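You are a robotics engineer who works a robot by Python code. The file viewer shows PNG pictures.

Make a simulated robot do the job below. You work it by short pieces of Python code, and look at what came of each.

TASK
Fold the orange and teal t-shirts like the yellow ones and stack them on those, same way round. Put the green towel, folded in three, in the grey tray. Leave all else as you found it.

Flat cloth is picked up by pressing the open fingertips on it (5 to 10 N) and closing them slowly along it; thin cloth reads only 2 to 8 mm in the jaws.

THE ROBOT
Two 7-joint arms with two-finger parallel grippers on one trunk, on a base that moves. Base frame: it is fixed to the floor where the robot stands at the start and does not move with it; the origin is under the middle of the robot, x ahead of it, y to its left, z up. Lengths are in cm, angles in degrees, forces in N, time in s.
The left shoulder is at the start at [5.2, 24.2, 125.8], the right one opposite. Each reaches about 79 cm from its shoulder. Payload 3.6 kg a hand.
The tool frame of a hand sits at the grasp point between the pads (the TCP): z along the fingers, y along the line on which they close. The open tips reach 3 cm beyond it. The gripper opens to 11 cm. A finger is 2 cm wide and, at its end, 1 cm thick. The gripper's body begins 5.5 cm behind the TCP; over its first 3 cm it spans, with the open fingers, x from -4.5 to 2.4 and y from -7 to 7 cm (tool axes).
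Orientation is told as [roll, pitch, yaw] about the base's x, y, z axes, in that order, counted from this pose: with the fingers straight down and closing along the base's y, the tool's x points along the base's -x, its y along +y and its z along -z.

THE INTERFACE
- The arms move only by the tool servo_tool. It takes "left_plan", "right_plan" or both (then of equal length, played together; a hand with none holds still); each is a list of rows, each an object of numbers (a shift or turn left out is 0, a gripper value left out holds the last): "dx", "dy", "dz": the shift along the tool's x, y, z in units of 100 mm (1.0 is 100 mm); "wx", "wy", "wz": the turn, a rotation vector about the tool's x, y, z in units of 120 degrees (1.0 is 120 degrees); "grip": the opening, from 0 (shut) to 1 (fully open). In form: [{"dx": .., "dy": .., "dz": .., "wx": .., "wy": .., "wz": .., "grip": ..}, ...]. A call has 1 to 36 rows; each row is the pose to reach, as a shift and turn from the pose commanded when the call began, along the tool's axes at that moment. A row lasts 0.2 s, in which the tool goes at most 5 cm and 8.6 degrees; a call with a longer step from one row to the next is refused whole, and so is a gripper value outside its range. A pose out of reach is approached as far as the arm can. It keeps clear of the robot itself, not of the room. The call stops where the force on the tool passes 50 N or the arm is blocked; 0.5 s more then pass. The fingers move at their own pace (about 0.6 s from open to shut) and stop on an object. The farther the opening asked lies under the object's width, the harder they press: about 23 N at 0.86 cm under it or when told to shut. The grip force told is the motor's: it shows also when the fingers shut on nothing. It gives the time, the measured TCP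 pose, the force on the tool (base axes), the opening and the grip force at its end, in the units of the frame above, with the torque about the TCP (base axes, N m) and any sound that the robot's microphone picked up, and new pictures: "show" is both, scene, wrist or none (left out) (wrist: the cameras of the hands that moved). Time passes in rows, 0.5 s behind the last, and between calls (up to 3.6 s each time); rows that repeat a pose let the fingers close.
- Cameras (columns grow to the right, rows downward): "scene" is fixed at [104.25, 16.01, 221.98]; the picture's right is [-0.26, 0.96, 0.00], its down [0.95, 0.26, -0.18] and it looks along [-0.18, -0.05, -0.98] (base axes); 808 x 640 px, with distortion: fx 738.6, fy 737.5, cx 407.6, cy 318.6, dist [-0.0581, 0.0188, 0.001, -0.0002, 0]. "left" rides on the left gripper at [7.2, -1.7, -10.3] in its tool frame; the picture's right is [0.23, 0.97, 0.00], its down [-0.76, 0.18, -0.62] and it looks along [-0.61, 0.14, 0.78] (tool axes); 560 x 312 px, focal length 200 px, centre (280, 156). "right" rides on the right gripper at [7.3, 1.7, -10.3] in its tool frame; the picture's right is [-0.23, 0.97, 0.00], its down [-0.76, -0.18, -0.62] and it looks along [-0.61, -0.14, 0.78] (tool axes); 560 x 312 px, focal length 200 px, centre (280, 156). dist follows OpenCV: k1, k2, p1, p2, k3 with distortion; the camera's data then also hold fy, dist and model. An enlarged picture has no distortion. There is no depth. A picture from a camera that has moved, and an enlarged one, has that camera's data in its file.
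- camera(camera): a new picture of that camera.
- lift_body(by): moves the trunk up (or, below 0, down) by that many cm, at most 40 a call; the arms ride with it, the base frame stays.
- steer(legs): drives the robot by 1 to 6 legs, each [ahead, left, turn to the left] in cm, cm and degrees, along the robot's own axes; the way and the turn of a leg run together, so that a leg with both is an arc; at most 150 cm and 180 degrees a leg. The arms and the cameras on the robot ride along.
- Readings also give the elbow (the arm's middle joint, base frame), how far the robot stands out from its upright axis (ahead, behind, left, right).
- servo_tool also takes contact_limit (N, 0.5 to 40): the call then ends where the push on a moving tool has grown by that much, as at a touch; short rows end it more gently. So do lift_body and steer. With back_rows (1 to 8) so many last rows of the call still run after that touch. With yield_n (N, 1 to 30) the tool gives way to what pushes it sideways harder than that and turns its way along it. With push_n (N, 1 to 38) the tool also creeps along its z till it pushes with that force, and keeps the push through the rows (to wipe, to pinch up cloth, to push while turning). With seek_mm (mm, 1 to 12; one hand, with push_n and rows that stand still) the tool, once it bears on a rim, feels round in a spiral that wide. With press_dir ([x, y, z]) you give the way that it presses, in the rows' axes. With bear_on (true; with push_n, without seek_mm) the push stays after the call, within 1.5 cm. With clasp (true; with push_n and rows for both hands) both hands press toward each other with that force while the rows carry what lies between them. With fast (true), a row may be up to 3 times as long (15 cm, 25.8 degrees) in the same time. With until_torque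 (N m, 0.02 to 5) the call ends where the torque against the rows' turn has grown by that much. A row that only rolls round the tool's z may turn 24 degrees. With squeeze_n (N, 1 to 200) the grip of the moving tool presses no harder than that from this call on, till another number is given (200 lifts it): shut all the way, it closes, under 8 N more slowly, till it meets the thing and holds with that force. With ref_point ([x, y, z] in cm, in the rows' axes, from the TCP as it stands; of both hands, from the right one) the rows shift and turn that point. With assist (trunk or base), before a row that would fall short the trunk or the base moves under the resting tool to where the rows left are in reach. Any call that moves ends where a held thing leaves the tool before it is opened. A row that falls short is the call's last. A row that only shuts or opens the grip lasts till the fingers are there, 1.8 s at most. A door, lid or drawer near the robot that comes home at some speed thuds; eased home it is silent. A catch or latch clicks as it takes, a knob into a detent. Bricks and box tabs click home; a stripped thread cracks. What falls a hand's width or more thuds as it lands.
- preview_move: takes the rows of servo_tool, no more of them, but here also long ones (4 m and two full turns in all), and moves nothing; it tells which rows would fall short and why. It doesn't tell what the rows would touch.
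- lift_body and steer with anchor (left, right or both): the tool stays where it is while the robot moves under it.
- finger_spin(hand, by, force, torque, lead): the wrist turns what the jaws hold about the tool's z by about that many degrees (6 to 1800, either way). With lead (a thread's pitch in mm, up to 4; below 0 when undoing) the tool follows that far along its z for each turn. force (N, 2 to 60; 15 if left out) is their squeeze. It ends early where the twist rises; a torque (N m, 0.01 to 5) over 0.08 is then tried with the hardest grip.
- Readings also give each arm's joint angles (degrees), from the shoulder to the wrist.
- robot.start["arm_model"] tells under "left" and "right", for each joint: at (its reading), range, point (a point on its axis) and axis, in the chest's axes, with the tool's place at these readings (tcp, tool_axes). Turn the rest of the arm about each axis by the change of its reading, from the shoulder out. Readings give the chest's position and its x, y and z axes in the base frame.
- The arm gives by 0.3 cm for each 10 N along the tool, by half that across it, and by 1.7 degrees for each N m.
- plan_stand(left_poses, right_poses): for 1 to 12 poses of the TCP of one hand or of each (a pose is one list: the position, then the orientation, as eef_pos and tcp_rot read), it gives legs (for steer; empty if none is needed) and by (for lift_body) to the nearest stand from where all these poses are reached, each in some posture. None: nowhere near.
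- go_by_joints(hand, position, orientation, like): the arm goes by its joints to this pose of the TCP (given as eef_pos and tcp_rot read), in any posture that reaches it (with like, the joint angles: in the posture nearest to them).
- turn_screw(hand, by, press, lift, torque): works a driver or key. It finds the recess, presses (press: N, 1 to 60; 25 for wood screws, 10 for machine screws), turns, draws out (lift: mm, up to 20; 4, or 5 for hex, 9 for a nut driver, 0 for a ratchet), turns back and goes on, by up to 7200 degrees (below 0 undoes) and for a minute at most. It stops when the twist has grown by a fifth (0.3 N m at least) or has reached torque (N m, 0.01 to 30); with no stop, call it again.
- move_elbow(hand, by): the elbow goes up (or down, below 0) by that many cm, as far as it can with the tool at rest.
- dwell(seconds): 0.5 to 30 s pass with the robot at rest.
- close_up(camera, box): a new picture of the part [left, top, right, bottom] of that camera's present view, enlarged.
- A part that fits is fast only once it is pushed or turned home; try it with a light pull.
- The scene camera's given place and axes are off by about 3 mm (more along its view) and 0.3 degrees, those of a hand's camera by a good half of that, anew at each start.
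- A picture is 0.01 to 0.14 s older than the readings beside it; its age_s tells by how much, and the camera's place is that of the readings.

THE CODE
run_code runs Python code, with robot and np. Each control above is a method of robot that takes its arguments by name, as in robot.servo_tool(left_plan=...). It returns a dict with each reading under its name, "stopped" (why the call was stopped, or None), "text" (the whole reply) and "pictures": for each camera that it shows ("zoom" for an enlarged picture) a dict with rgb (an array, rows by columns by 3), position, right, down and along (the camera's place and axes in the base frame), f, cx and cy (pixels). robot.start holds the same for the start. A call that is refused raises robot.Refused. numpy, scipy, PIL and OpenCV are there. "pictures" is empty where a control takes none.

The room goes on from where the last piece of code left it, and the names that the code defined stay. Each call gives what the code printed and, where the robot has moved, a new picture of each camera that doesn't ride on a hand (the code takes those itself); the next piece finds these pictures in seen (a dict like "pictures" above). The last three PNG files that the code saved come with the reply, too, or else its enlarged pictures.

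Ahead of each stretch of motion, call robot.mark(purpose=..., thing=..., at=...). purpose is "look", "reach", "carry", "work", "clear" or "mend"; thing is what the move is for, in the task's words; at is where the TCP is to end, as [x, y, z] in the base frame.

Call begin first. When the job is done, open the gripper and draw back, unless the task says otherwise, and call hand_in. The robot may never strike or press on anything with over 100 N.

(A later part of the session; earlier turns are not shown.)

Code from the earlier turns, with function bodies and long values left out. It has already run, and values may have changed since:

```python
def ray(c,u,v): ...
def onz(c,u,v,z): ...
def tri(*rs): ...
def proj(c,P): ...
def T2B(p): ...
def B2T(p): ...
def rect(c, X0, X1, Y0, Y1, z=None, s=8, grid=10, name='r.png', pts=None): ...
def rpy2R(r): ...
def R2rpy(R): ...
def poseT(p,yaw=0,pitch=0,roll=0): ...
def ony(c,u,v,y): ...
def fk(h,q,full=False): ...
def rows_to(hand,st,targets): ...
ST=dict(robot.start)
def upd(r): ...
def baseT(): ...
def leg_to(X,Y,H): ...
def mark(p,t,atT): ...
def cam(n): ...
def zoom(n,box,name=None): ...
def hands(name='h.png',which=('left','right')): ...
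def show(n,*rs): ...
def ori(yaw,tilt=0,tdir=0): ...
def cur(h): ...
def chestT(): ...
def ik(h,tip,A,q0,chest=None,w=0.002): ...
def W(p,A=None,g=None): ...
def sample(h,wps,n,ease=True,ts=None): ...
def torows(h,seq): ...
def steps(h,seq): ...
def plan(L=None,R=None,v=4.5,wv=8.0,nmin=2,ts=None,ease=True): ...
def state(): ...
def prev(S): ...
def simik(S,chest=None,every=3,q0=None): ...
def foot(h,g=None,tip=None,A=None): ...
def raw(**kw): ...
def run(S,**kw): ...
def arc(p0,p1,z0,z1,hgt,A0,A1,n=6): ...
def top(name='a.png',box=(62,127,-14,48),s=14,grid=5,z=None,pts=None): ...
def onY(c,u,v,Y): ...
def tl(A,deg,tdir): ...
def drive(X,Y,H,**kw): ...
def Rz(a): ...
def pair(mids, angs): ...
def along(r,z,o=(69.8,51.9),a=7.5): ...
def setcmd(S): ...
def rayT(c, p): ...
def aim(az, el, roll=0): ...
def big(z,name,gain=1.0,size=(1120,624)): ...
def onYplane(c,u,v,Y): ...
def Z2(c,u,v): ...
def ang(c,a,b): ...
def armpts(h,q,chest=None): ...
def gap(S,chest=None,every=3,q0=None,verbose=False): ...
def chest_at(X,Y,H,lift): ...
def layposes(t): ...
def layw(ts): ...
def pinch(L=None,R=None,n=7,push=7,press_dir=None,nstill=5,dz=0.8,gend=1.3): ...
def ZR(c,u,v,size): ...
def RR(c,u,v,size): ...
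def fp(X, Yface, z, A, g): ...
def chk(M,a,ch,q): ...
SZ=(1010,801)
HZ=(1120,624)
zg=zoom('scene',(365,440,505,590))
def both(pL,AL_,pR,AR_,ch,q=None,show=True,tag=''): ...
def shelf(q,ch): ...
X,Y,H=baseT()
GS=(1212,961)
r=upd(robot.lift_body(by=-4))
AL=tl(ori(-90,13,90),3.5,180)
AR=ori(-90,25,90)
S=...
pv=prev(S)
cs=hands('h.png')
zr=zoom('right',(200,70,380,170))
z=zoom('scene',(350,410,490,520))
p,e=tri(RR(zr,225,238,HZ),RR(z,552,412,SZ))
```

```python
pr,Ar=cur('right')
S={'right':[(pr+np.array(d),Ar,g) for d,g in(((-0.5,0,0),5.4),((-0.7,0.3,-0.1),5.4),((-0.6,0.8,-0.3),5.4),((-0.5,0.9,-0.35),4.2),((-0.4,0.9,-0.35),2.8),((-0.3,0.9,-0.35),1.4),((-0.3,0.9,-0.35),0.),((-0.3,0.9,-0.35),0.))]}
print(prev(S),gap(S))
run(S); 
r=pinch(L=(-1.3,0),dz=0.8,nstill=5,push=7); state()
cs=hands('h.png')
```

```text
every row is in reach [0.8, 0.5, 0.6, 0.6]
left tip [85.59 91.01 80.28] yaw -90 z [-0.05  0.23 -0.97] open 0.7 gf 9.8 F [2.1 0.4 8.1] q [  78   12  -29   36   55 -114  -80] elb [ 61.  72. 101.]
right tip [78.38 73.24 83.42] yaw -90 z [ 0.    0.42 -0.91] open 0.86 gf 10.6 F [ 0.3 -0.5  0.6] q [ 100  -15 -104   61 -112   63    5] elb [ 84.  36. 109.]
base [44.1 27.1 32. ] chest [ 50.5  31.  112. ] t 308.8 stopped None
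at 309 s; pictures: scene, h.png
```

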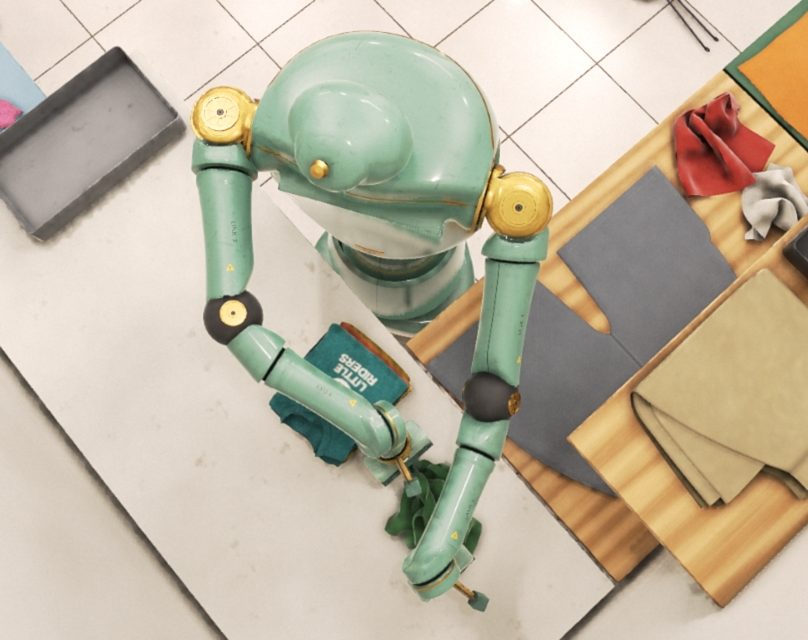

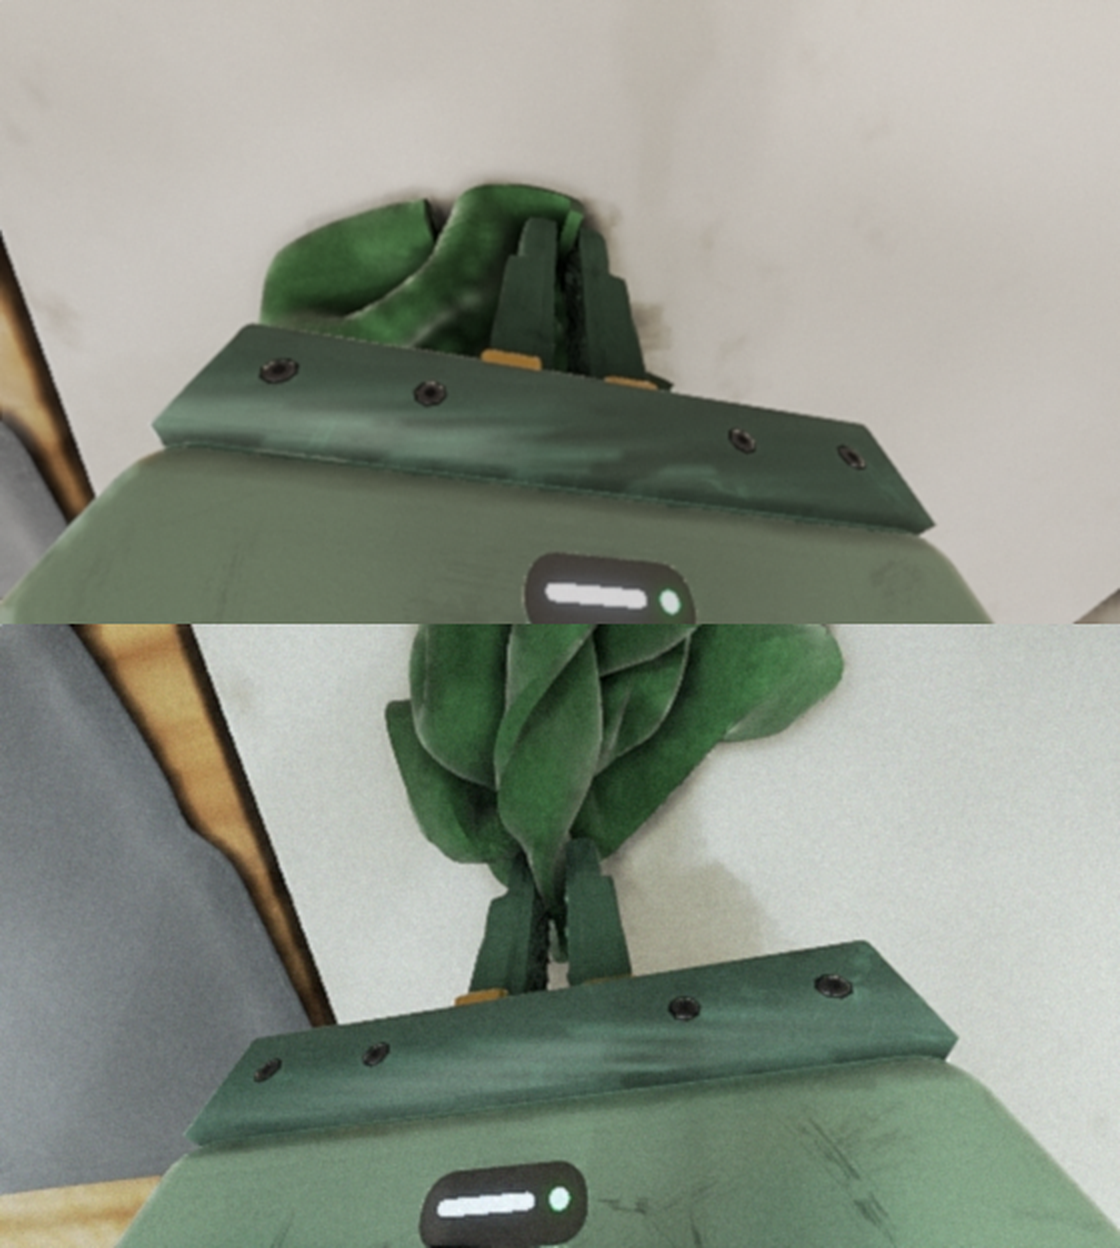

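```python
q={h:np.array(ST[h+'_joint angles'],float) for h in('left','right')}
ch=chestT()
for pl_,pr_,yw,tL,tR,td in(((88,89.5,87),(81,70,91),-88,20,27,80),((92,87,96),(87,66.5,98),-85,30,33,60),((96,84,106),(94,63,106),-80,42,42,45),((98,82,116),(99,59,116),-76,55,55,35)):
    both(pl_,ori(yw,tL,td),pr_,ori(yw,tR,td),ch,q,tag=str(pl_)); print(shelf(q['left'],ch))
for lf in(-7,0,8,14):
    ch=chest_at(X,Y,H,lf); dz=lf+14
    both((98,82,116+dz),ori(-76,55,35),(99,59,116+dz),ori(-76,55,35),ch,q,tag='lift %d'%lf); print(shelf(q['left'],ch))
```

```text
(88, 89.5, 87) l [  75   12  -26   54   56 -125  -67] e0.0/0.0 el[ 61  72 100] | r [ 110   -6 -102   77 -115   68    9] e0.0/0.0 el[ 88  33 115] gap 1.5
12.4
(92, 87, 96) l [  78    9  -24   66   55 -128  -59] e0.0/0.0 el[ 62  71 101] | r [ 121    2 -104   87 -119   71    9] e0.0/0.0 el[ 89  29 121] gap 2.6
11.8
(96, 84, 106) l [  83    6  -23   72   51 -124  -54] e0.0/0.0 el[ 64  70 104] | r [ 132    9 -108   91 -122   74    0] e0.0/0.0 el[ 89  25 127] gap 3.1
11.2
(98, 82, 116) l [  88    5  -22   76   49 -116  -51] e0.0/0.0 el[ 64  70 107] | r [ 144   14 -111   94 -127   77   -6] e0.0/0.0 el[ 88  20 132] gap 5.8
10.1
lift -7 l [  87    6  -24   69   47 -109  -54] e0.0/0.0 el[ 63  70 115] | r [ 139   12 -112   89 -125   74   -8] e0.0/0.0 el[ 86  20 138] gap 5.8
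8.2
lift 0 l [  87    5  -26   60   45 -101  -58] e0.0/0.0 el[ 61  68 124] | r [ 134   11 -113   84 -124   72  -11] e0.0/0.0 el[ 84  20 144] gap 5.8
9.7
lift 8 l [ 87   5 -27  55  44 -97 -60] e0.0/0.0 el[ 60  67 133] | r [ 131   10 -113   81 -123   70  -13] e0.0/0.0 el[ 83  20 152] gap 5.8
14.4
lift 14 l [ 87   4 -28  51  43 -94 -62] e0.0/0.0 el[ 60  67 140] | r [ 129    9 -114   78 -122   69  -14] e0.0/0.0 el[ 83  20 158] gap 5.8
19.7
at 309 s; pictures: none, as the robot has not moved
```

```python
mark('work','green towel',(98,82,147))
S=plan(L=[W((88,89.5,87),ori(-88,20,80)),W((92,87.5,97),ori(-85,30,60))],R=[W((81,70.5,91),ori(-88,27,80)),W((86.5,67,99),ori(-85,33,60))],v=3.2)
pv=prev(S); print(len(S['left']),pv,gap(S,every=1))
if pv.startswith('every'):
    run(S); state()
cs=hands('h.png')
z=zoom('scene',(320,420,520,620)); big(z,'s.png',1.3,(1010,801))
```

```text
8 every row is in reach [0.4, 0.3, 0.4, 0.9, 1.5, 2.2, 2.4, 2.5, 2.5]
left tip [91.88 87.7  96.61] yaw -89 z [ 0.24  0.43 -0.87] open 0.43 gf 3.5 F [ 0.1 -0.4 -0.7] q [  79   10  -24   64   55 -128  -60] elb [ 62.  72. 102.]
right tip [86.59 66.98 99.01] yaw -90 z [ 0.27  0.47 -0.84] open 0.84 gf 9.3 F [-0.2 -0.1 -0.3] q [ 122    2 -103   86 -118   72    8] elb [ 89.  29. 122.]
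base [44.1 27.1 32. ] chest [ 50.6  31.1 112. ] t 310.9 stopped None
at 312 s; pictures: scene, h.png, s.png
```

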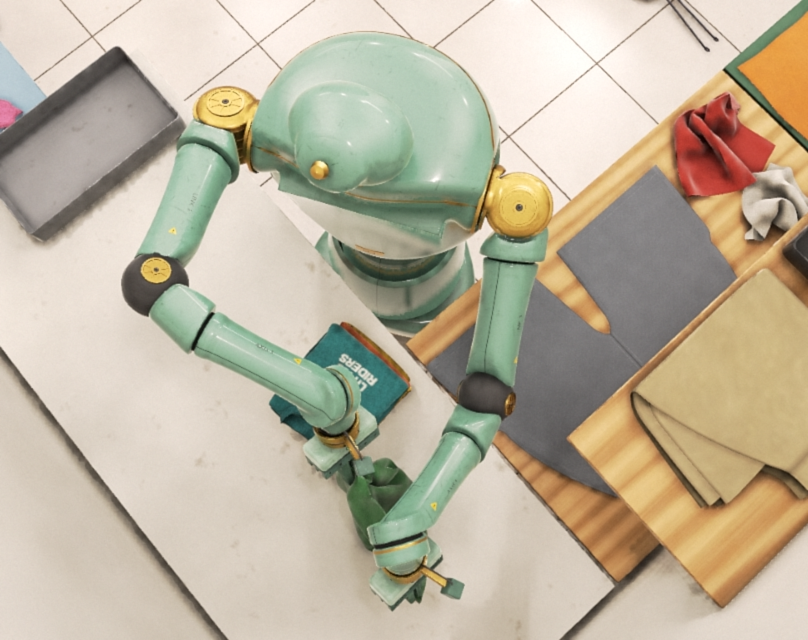

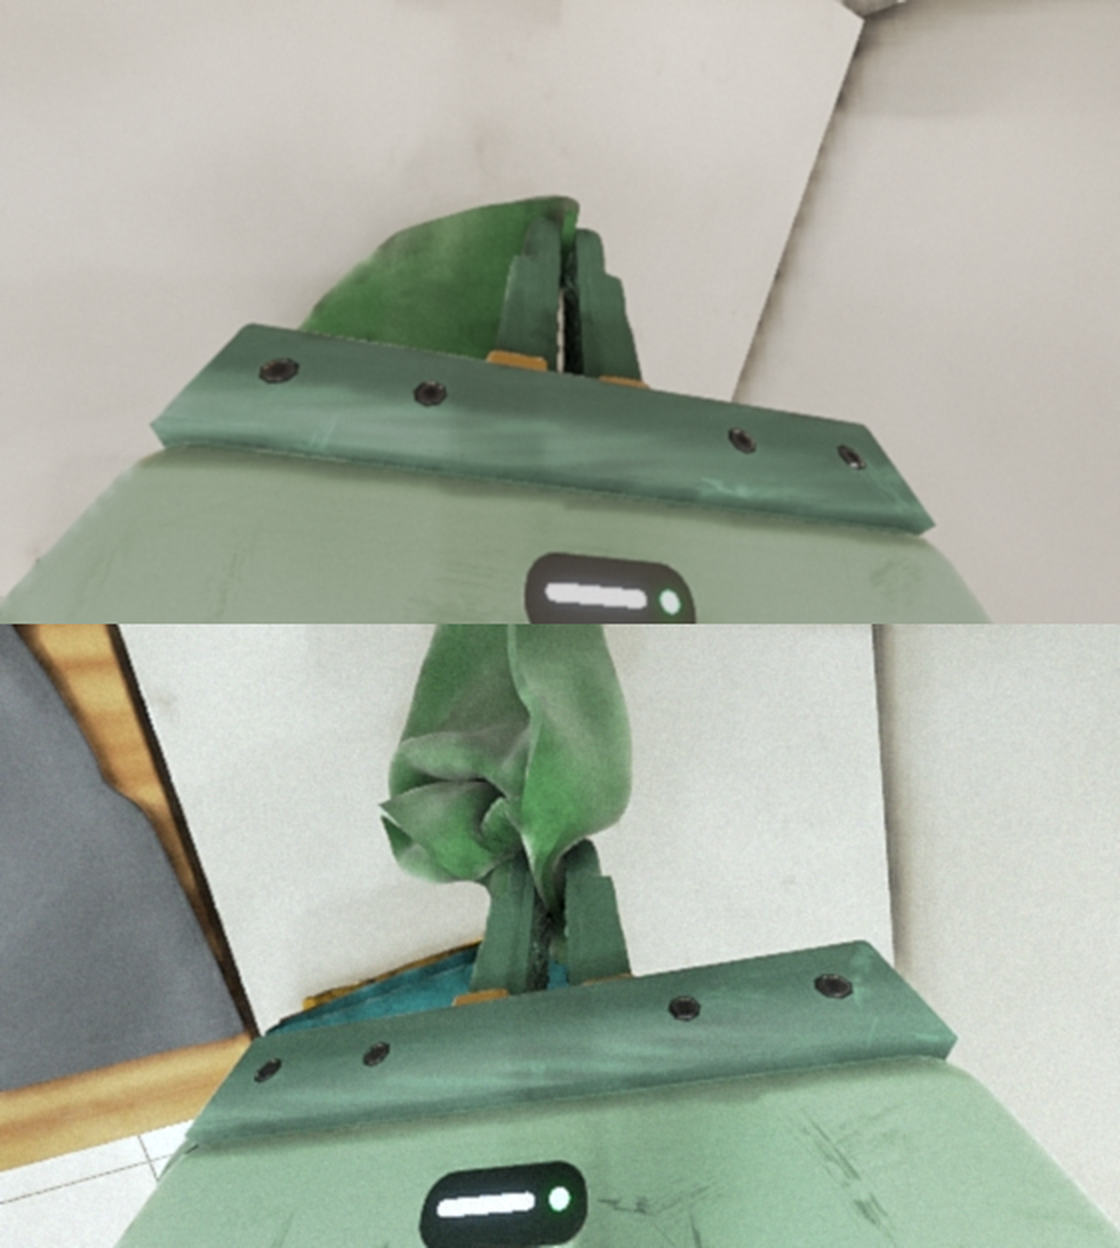

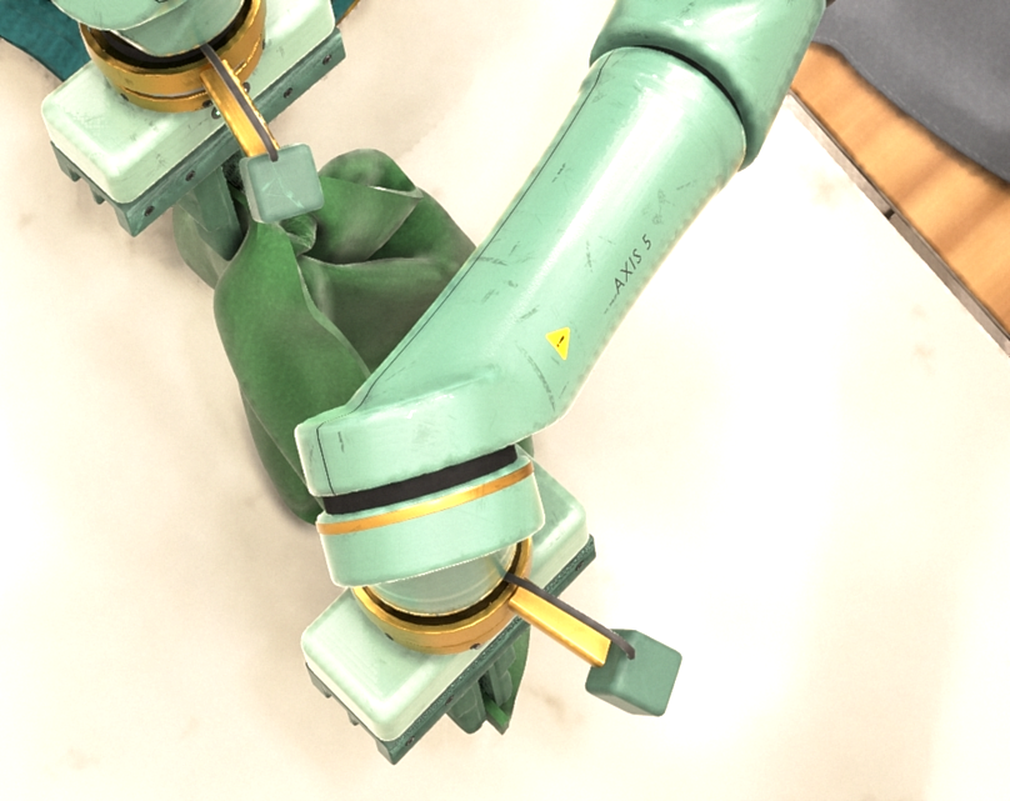

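```python
zr=zoom('right',(170,50,370,160)); big(zr,'r.png',1.6,(1400,780))
zl=zoom('left',(220,80,340,150)); big(zl,'l.png',1.6,(1120,624))
z=zoom('scene',(325,440,425,520)); big(z,'s.png',1.7,(1010,801))
```

```text
at 312 s; pictures: r.png, l.png, s.png
```

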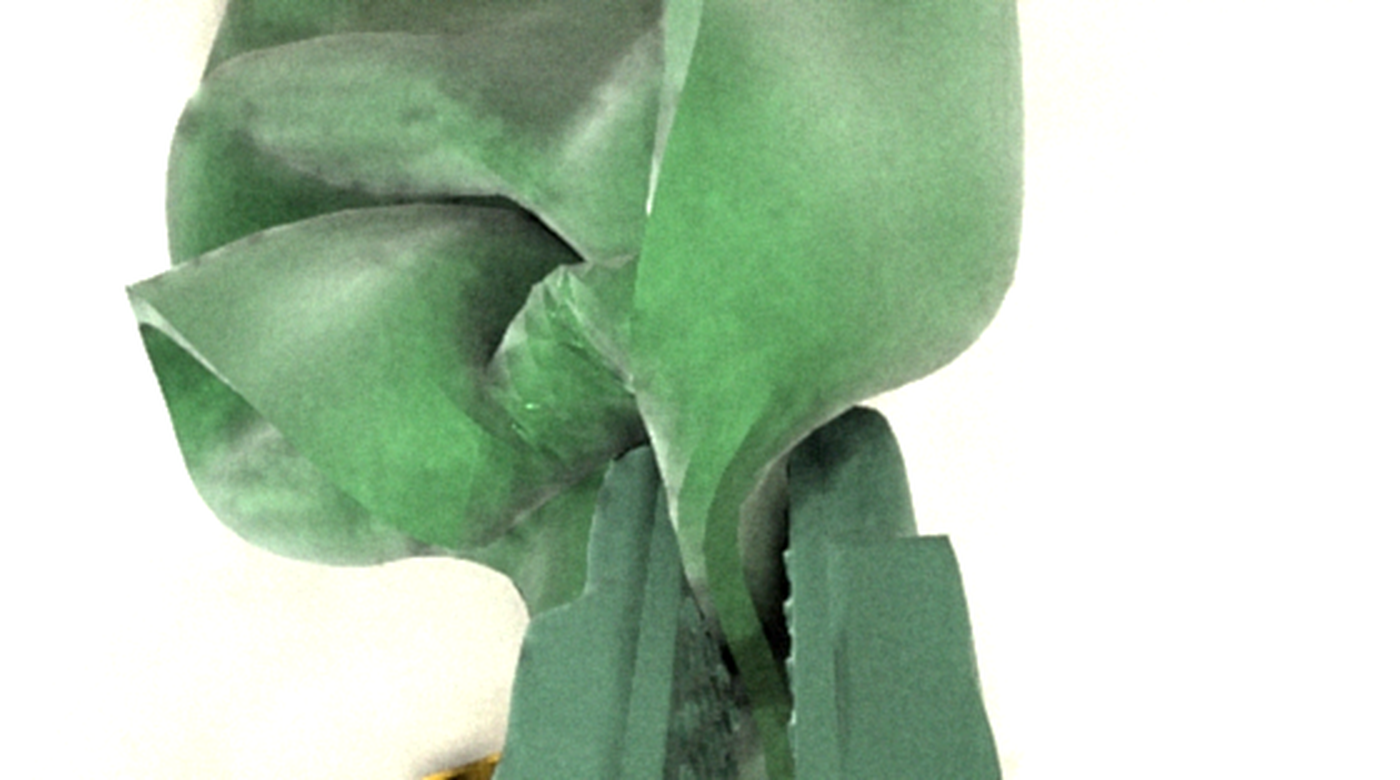

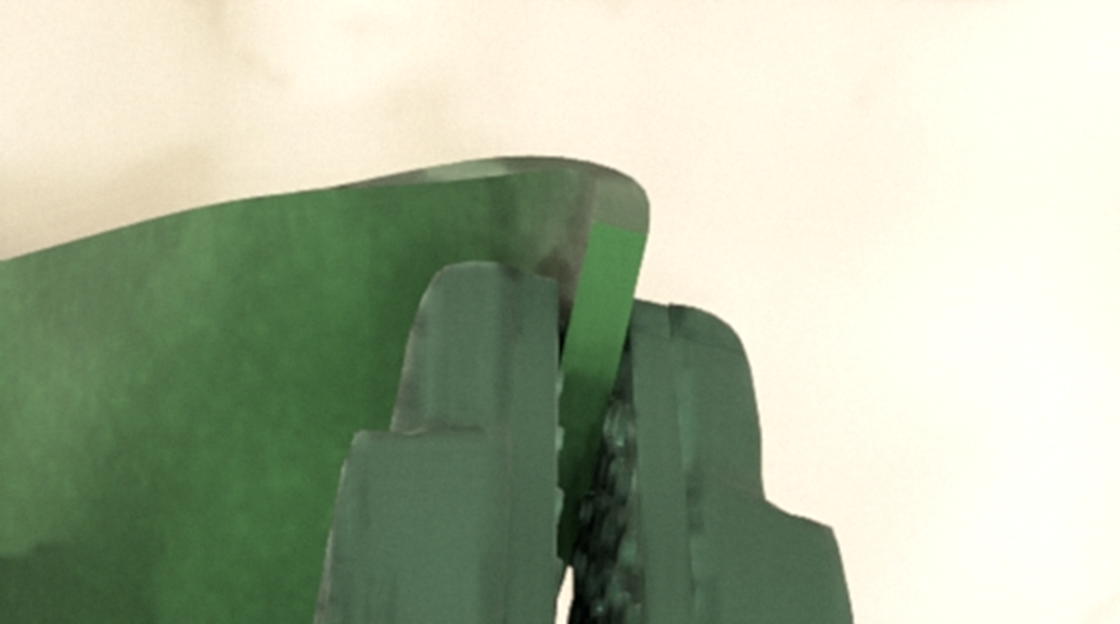

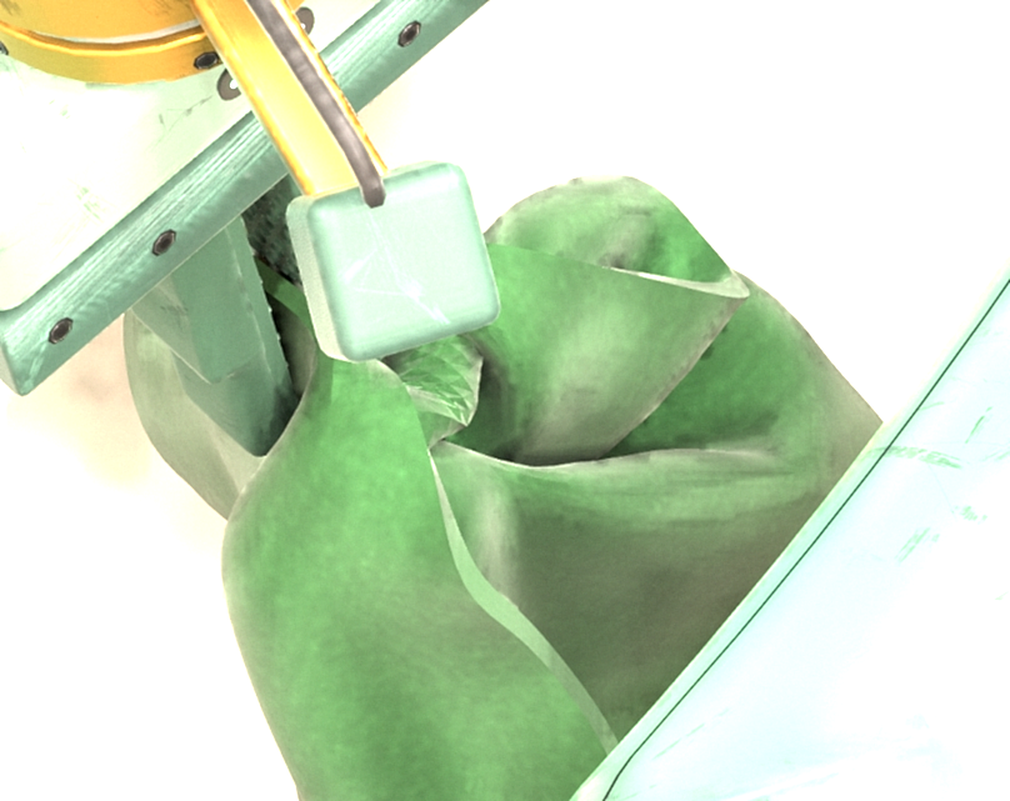

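```python
q={h:np.array(ST[h+'_joint angles'],float) for h in('left','right')}
ch=chestT()
WL=[W((94,87,107),ori(-82,42,50)),W((95,86,118),ori(-78,56,42))];WR=[W((90.5,67,109),ori(-82,43,52)),W((94,65.5,119),ori(-78,56,45))]
for a,b in zip(WL,WR):
    both(a[0],a[1],b[0],b[1],ch,q); print(shelf(q['left'],ch))
for lf in(-7,0,9):
    ch=chest_at(X,Y,H,lf); dz=lf+14
    both(WL[1][0]+[0,0,dz],WL[1][1],WR[1][0]+[0,0,dz],WR[1][1],ch,q,tag='lift %d'%lf); print(shelf(q['left'],ch))
S=plan(L=WL,R=WR,v=3.5); pv=prev(S); print(len(S['left']),pv,gap(S,every=1))
```

```text
l [  84    9  -23   71   53 -126  -57] e0.0/0.0 el[ 63  72 105] | r [ 132    4 -103   85 -119   74    2] e0.0/0.0 el[ 88  27 127] gap 1.9
9.3
 l [  90    9  -22   76   50 -119  -56] e0.0/0.0 el[ 63  72 108] | r [ 142    7 -104   85 -124   74   -3] e0.0/0.0 el[ 86  24 131] gap 3.0
7.5
lift -7 l [  89   10  -25   70   47 -112  -59] e0.0/0.0 el[ 62  71 116] | r [ 137    5 -105   80 -122   72   -6] e0.0/0.0 el[ 84  24 138] gap 3.0
6.2
lift 0 l [  89    9  -27   61   45 -104  -62] e0.0/0.0 el[ 60  70 125] | r [ 132    3 -106   74 -121   69   -9] e0.0/0.0 el[ 82  24 144] gap 3.0
8.3
lift 9 l [ 89   9 -29  55  44 -99 -65] e0.0/0.0 el[ 59  69 135] | r [ 128    2 -106   70 -119   68  -11] e0.0/0.0 el[ 81  24 152] gap 3.0
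14.7
8 every row is in reach [2.8, 2.7, 2.5, 1.9, 1.9, 2.3, 2.8, 3.0, 3.0]
at 312 s; pictures: scene
```

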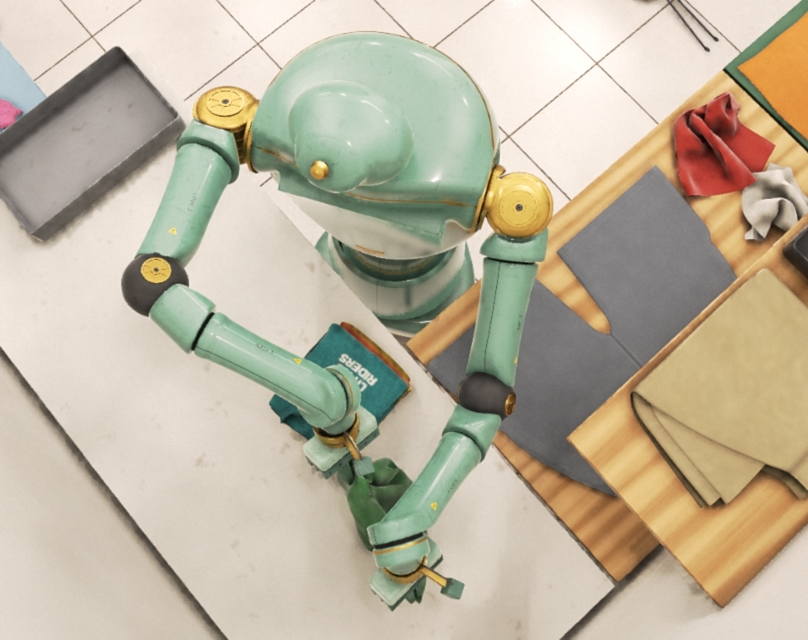

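```python
WL=[W((94.5,86.5,107),ori(-82,42,50)),W((97,85,118),ori(-78,55,44))]
S=plan(L=WL,R=WR,v=3.5); pv=prev(S); print(len(S['left']),pv,gap(S,every=1))
mark('carry','green towel',(100,30,143))
if pv.startswith('every'):
    r=run(S); state()
    if not r['stopped'] and B2T(ST['left_elbow'])[1]<73:
        r=upd(robot.lift_body(by=22)); print(r['stopped']); state()
cs=hands('h.png')
```

```text
9 every row is in reach [2.8, 2.6, 2.4, 1.7, 1.2, 1.0, 1.0, 1.1, 1.2, 1.2]
left tip [ 97.09  85.01 118.04] yaw -93 z [ 0.59  0.57 -0.57] open 0.41 gf 3.6 F [ 0.3 -0.3 -0.9] q [  94    6  -25   69   47 -117  -56] elb [ 64.  71. 110.]
right tip [ 93.91  65.52 119.  ] yaw -94 z [ 0.59  0.58 -0.56] open 0.82 gf 8.6 F [-0.5 -0.1 -0.8] q [ 142    6 -104   85 -124   75   -3] elb [ 86.  24. 131.]
base [44.1 27.1 32. ] chest [ 50.6  31.1 112. ] t 314.4 stopped None
None
left tip [ 97.07  85.11 139.85] yaw -93 z [ 0.59  0.57 -0.57] open 0.41 gf 3.2 F [ 0.4 -0.4 -0.9] q [ 93   2 -26  43  36 -94 -68] elb [ 61.  66. 137.]
right tip [ 93.97  65.57 140.82] yaw -95 z [ 0.59  0.59 -0.56] open 0.82 gf 8.8 F [-0.2 -0.  -0.4] q [ 126    3 -103   70 -124   71  -12] elb [ 82.  24. 151.]
base [44.1 27.1 32. ] chest [ 45.5  27.8 134.1] t 317.6 stopped None
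at 318 s; pictures: scene, h.png
```

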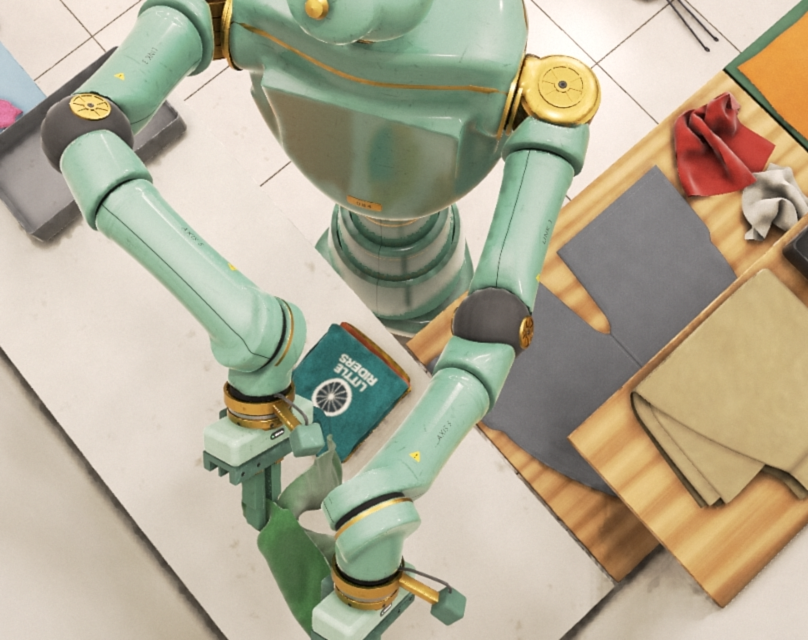

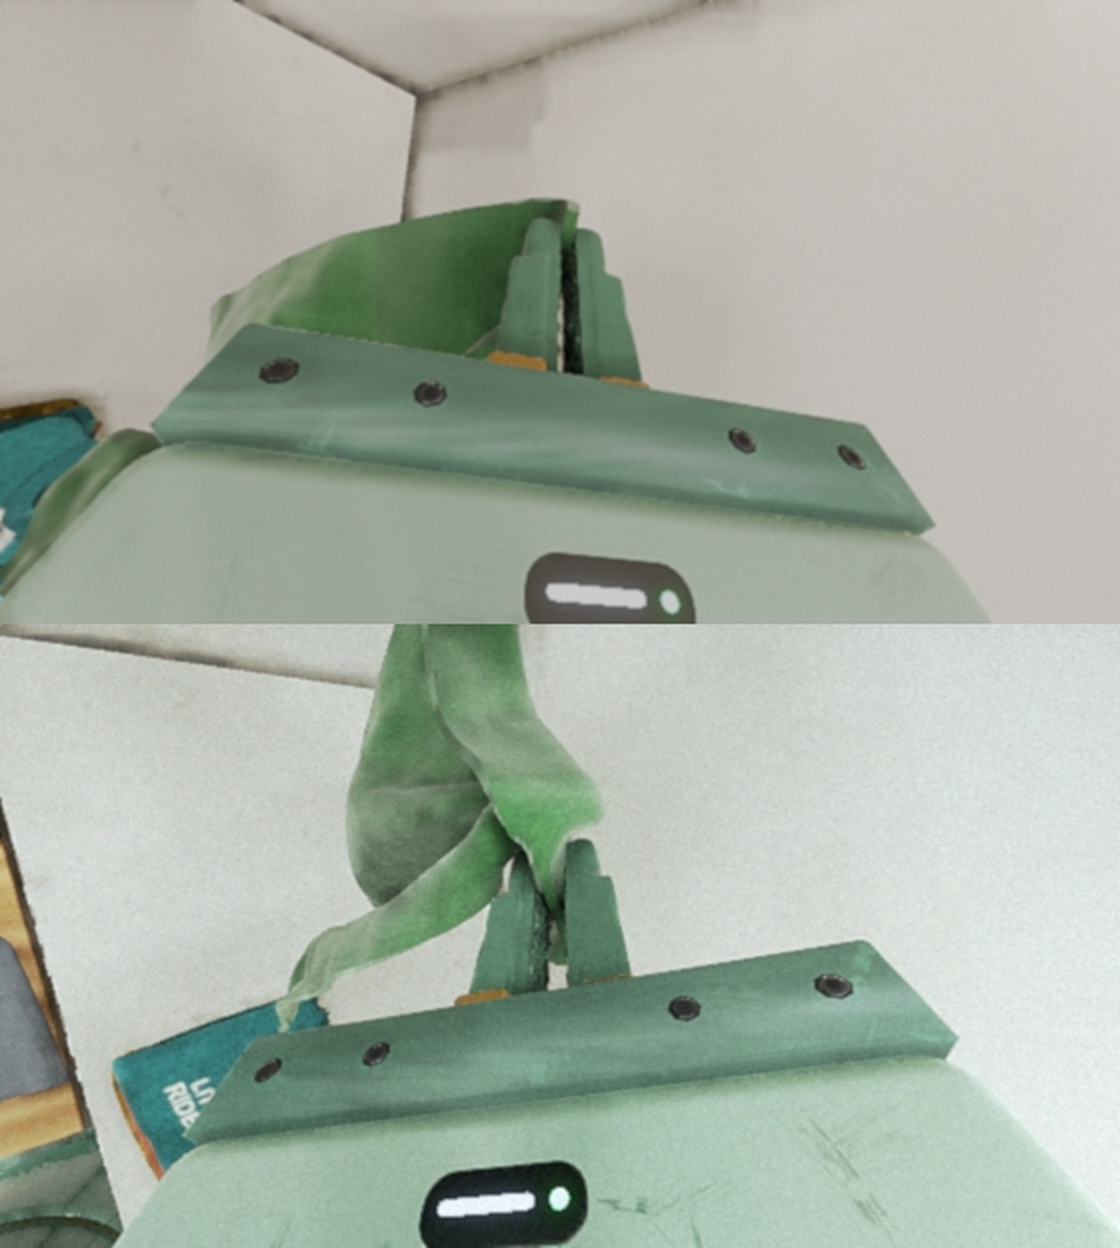

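```python
zr=zoom('right',(110,50,370,220)); big(zr,'r.png',1.3,(1400,780))
z=zoom('scene',(240,420,400,600)); big(z,'s.png',1.2,(1010,801))
zl=zoom('left',(0,130,230,312)); big(zl,'l.png',1.3,(1120,624))
```

```text
at 321 s; pictures: r.png, s.png, l.png
```

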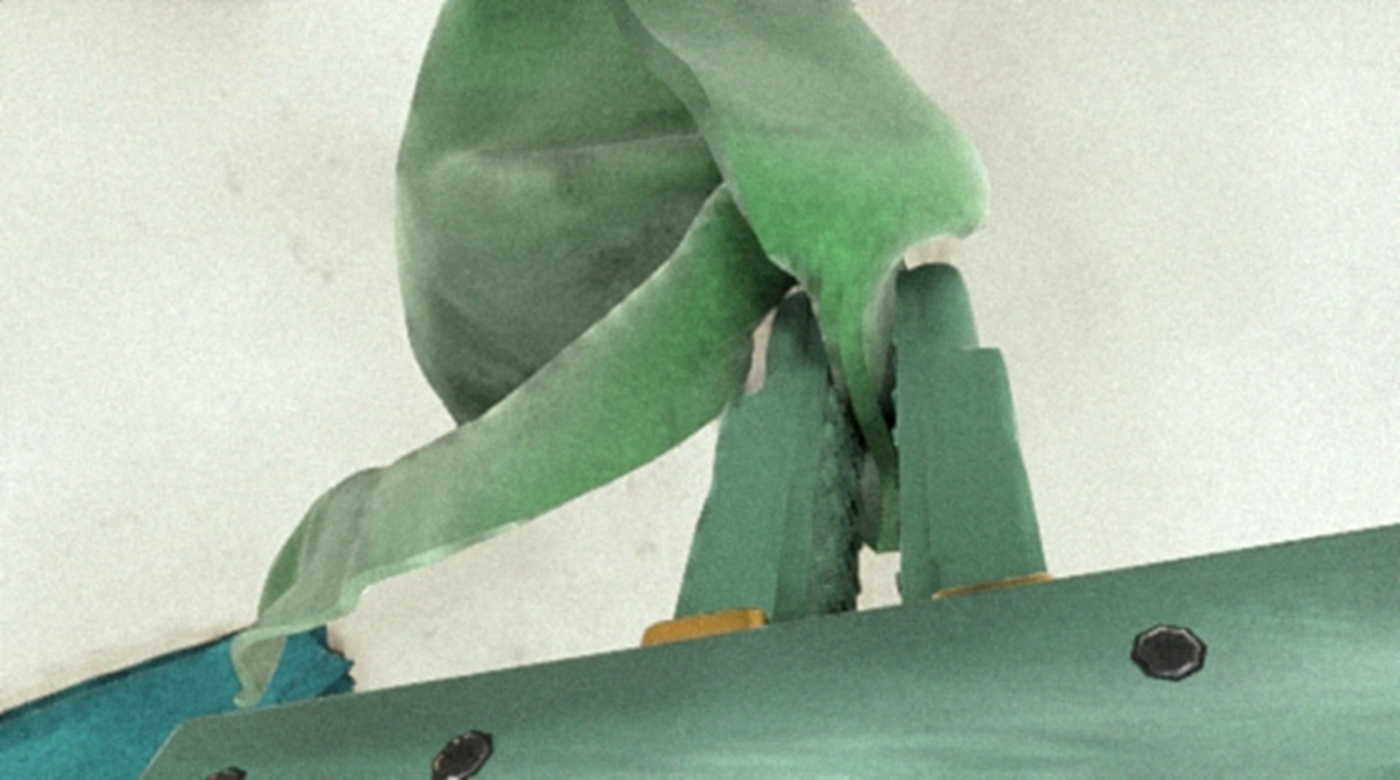

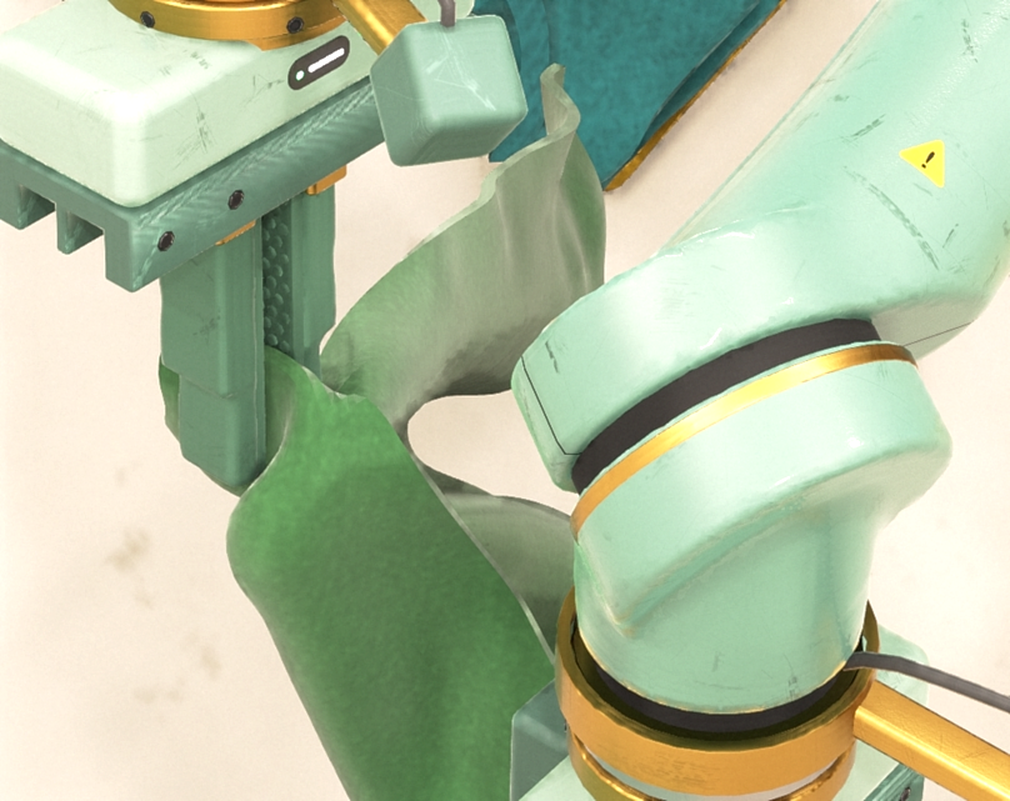

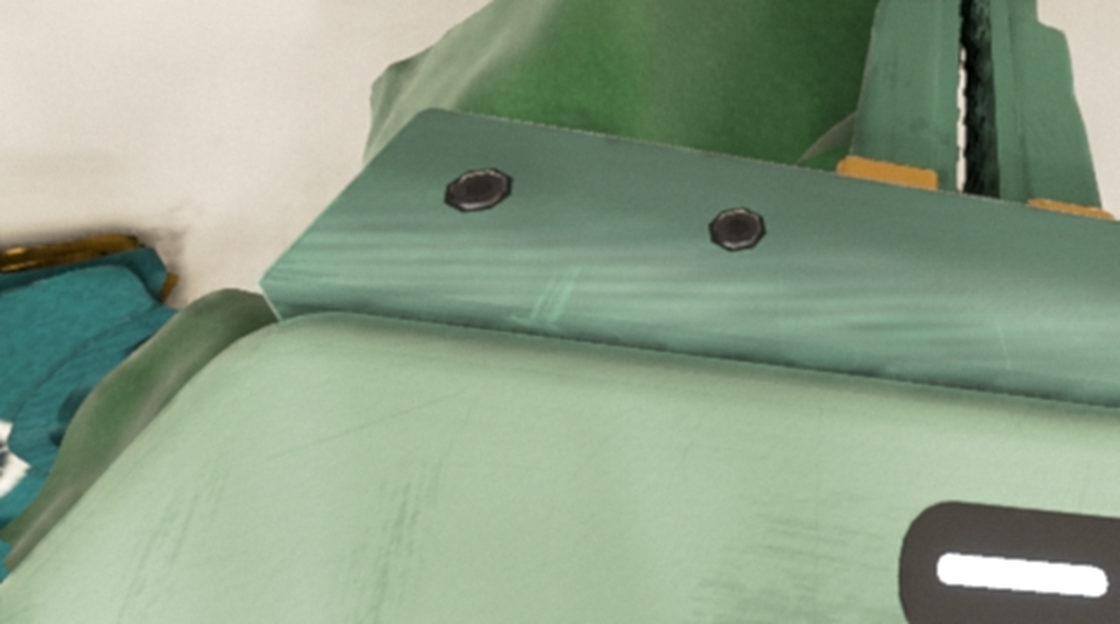

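```python
RS=(1400,780)
for nm,a,b in(('tip',(245,705),(556,66)),('kink',(362,592),(487,178)),('k2',(238,645),(578,122))):
    p,e=tri(RR(zr,*a,RS),RR(z,*b,SZ)); print(nm,B2T(p).round(1),np.round(e,2))
for zz in (90,100,110,120): print(zz,B2T(onz(*ZR(zr,245,705,RS),zz)).round(1),B2T(onz(*ZR(z,556,66,SZ),zz)).round(1))
cr=cam('right'); big(cr,'r.png',1.2,(1680,936)); print(B2T(cr['position']))
z2=zoom('scene',(230,480,430,640)); big(z2,'s.png',1.2,(1010,801))
```

```text
tip [ 84.4  61.  114.7] [0.16 0.16]
kink [ 87.   63.5 129. ] [0.06 0.06]
k2 [ 84.7  63.  117.8] [0.22 0.22]
90 [84.2 59.1 90. ] [85.9 58.9 90. ]
100 [ 84.3  59.8 100. ] [ 85.3  59.8 100. ]
110 [ 84.3  60.5 110. ] [ 84.7  60.7 110. ]
120 [ 84.4  61.2 120. ] [ 84.1  61.6 120. ]
[ 84.46208718  63.46635667 152.78      ]
at 321 s; pictures: r.png, s.png
```

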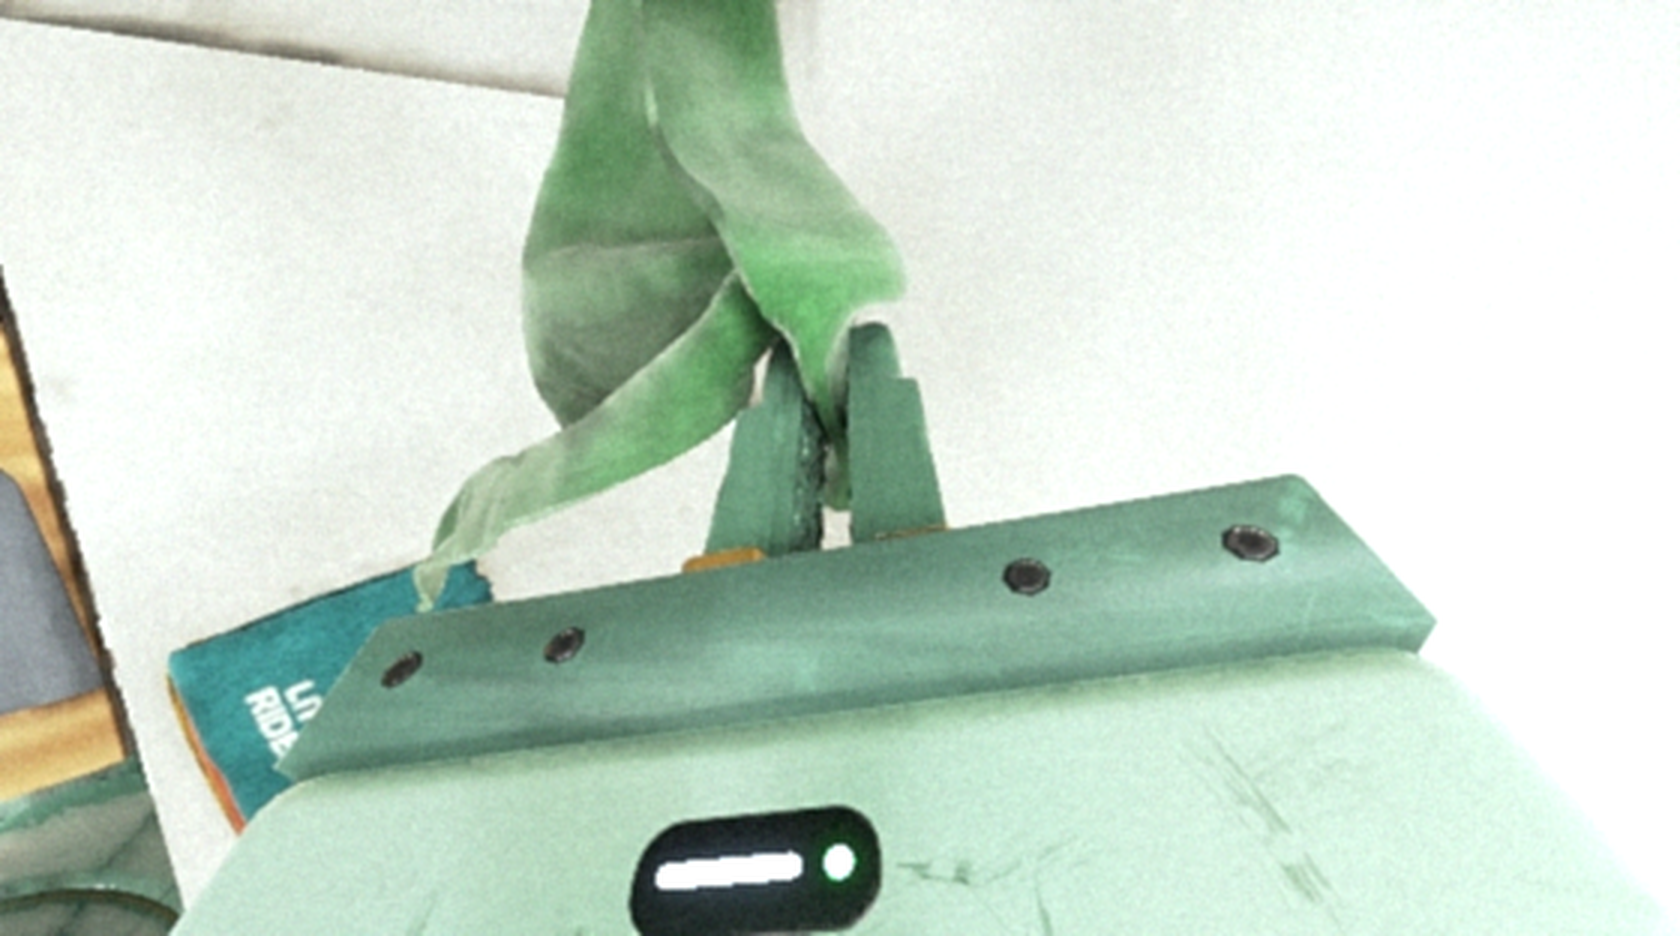

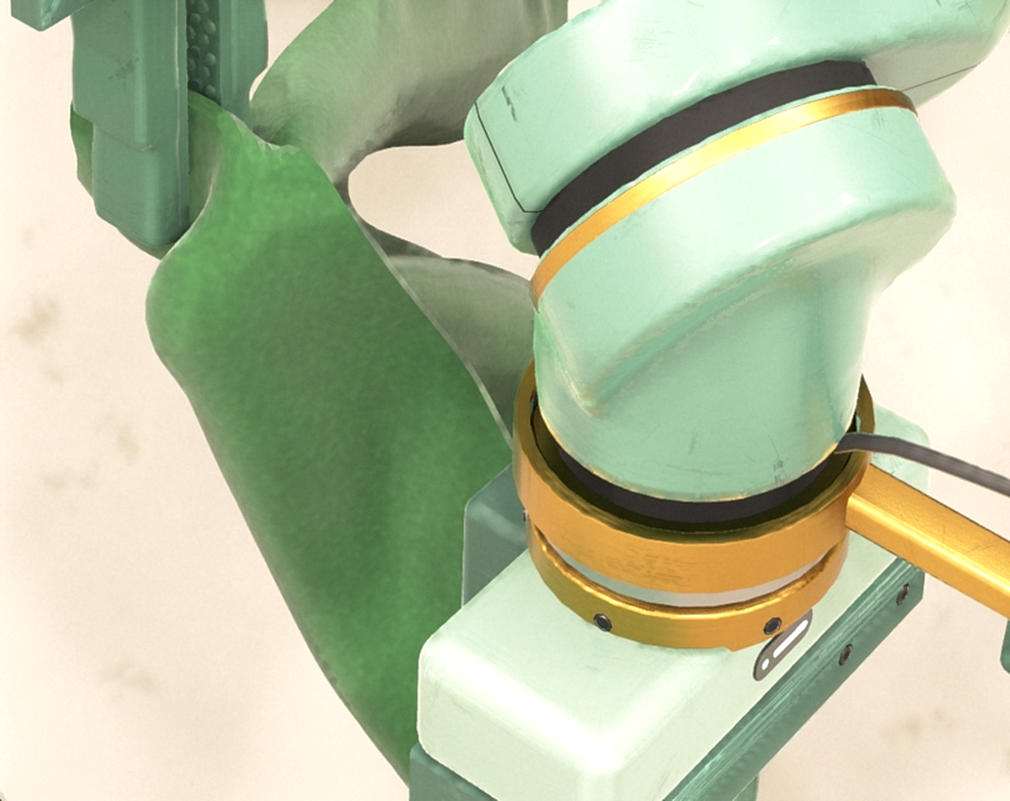

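```python
drive(41,15,0); state()
cs=hands('h.png')
```

```text
drive -> [40.9 14.6  0.5] None []
left tip [116.78  36.27 139.95] yaw -125 z [ 0.8   0.17 -0.57] open 0.41 gf 2.9 F [ 0.1 -0.2 -0.7] q [ 93   2 -26  42  36 -94 -68] elb [ 76.  39. 137.]
right tip [103.85  21.31 140.93] yaw -126 z [ 0.81  0.19 -0.55] open 0.79 gf 8.5 F [-0.3  0.3 -1. ] q [ 126    3 -103   70 -124   71  -12] elb [ 71.  -8. 151.]
base [40.9 14.6  0.5] chest [ 42.8  14.8 134.1] t 323.7 stopped None
at 324 s; pictures: scene, h.png
```

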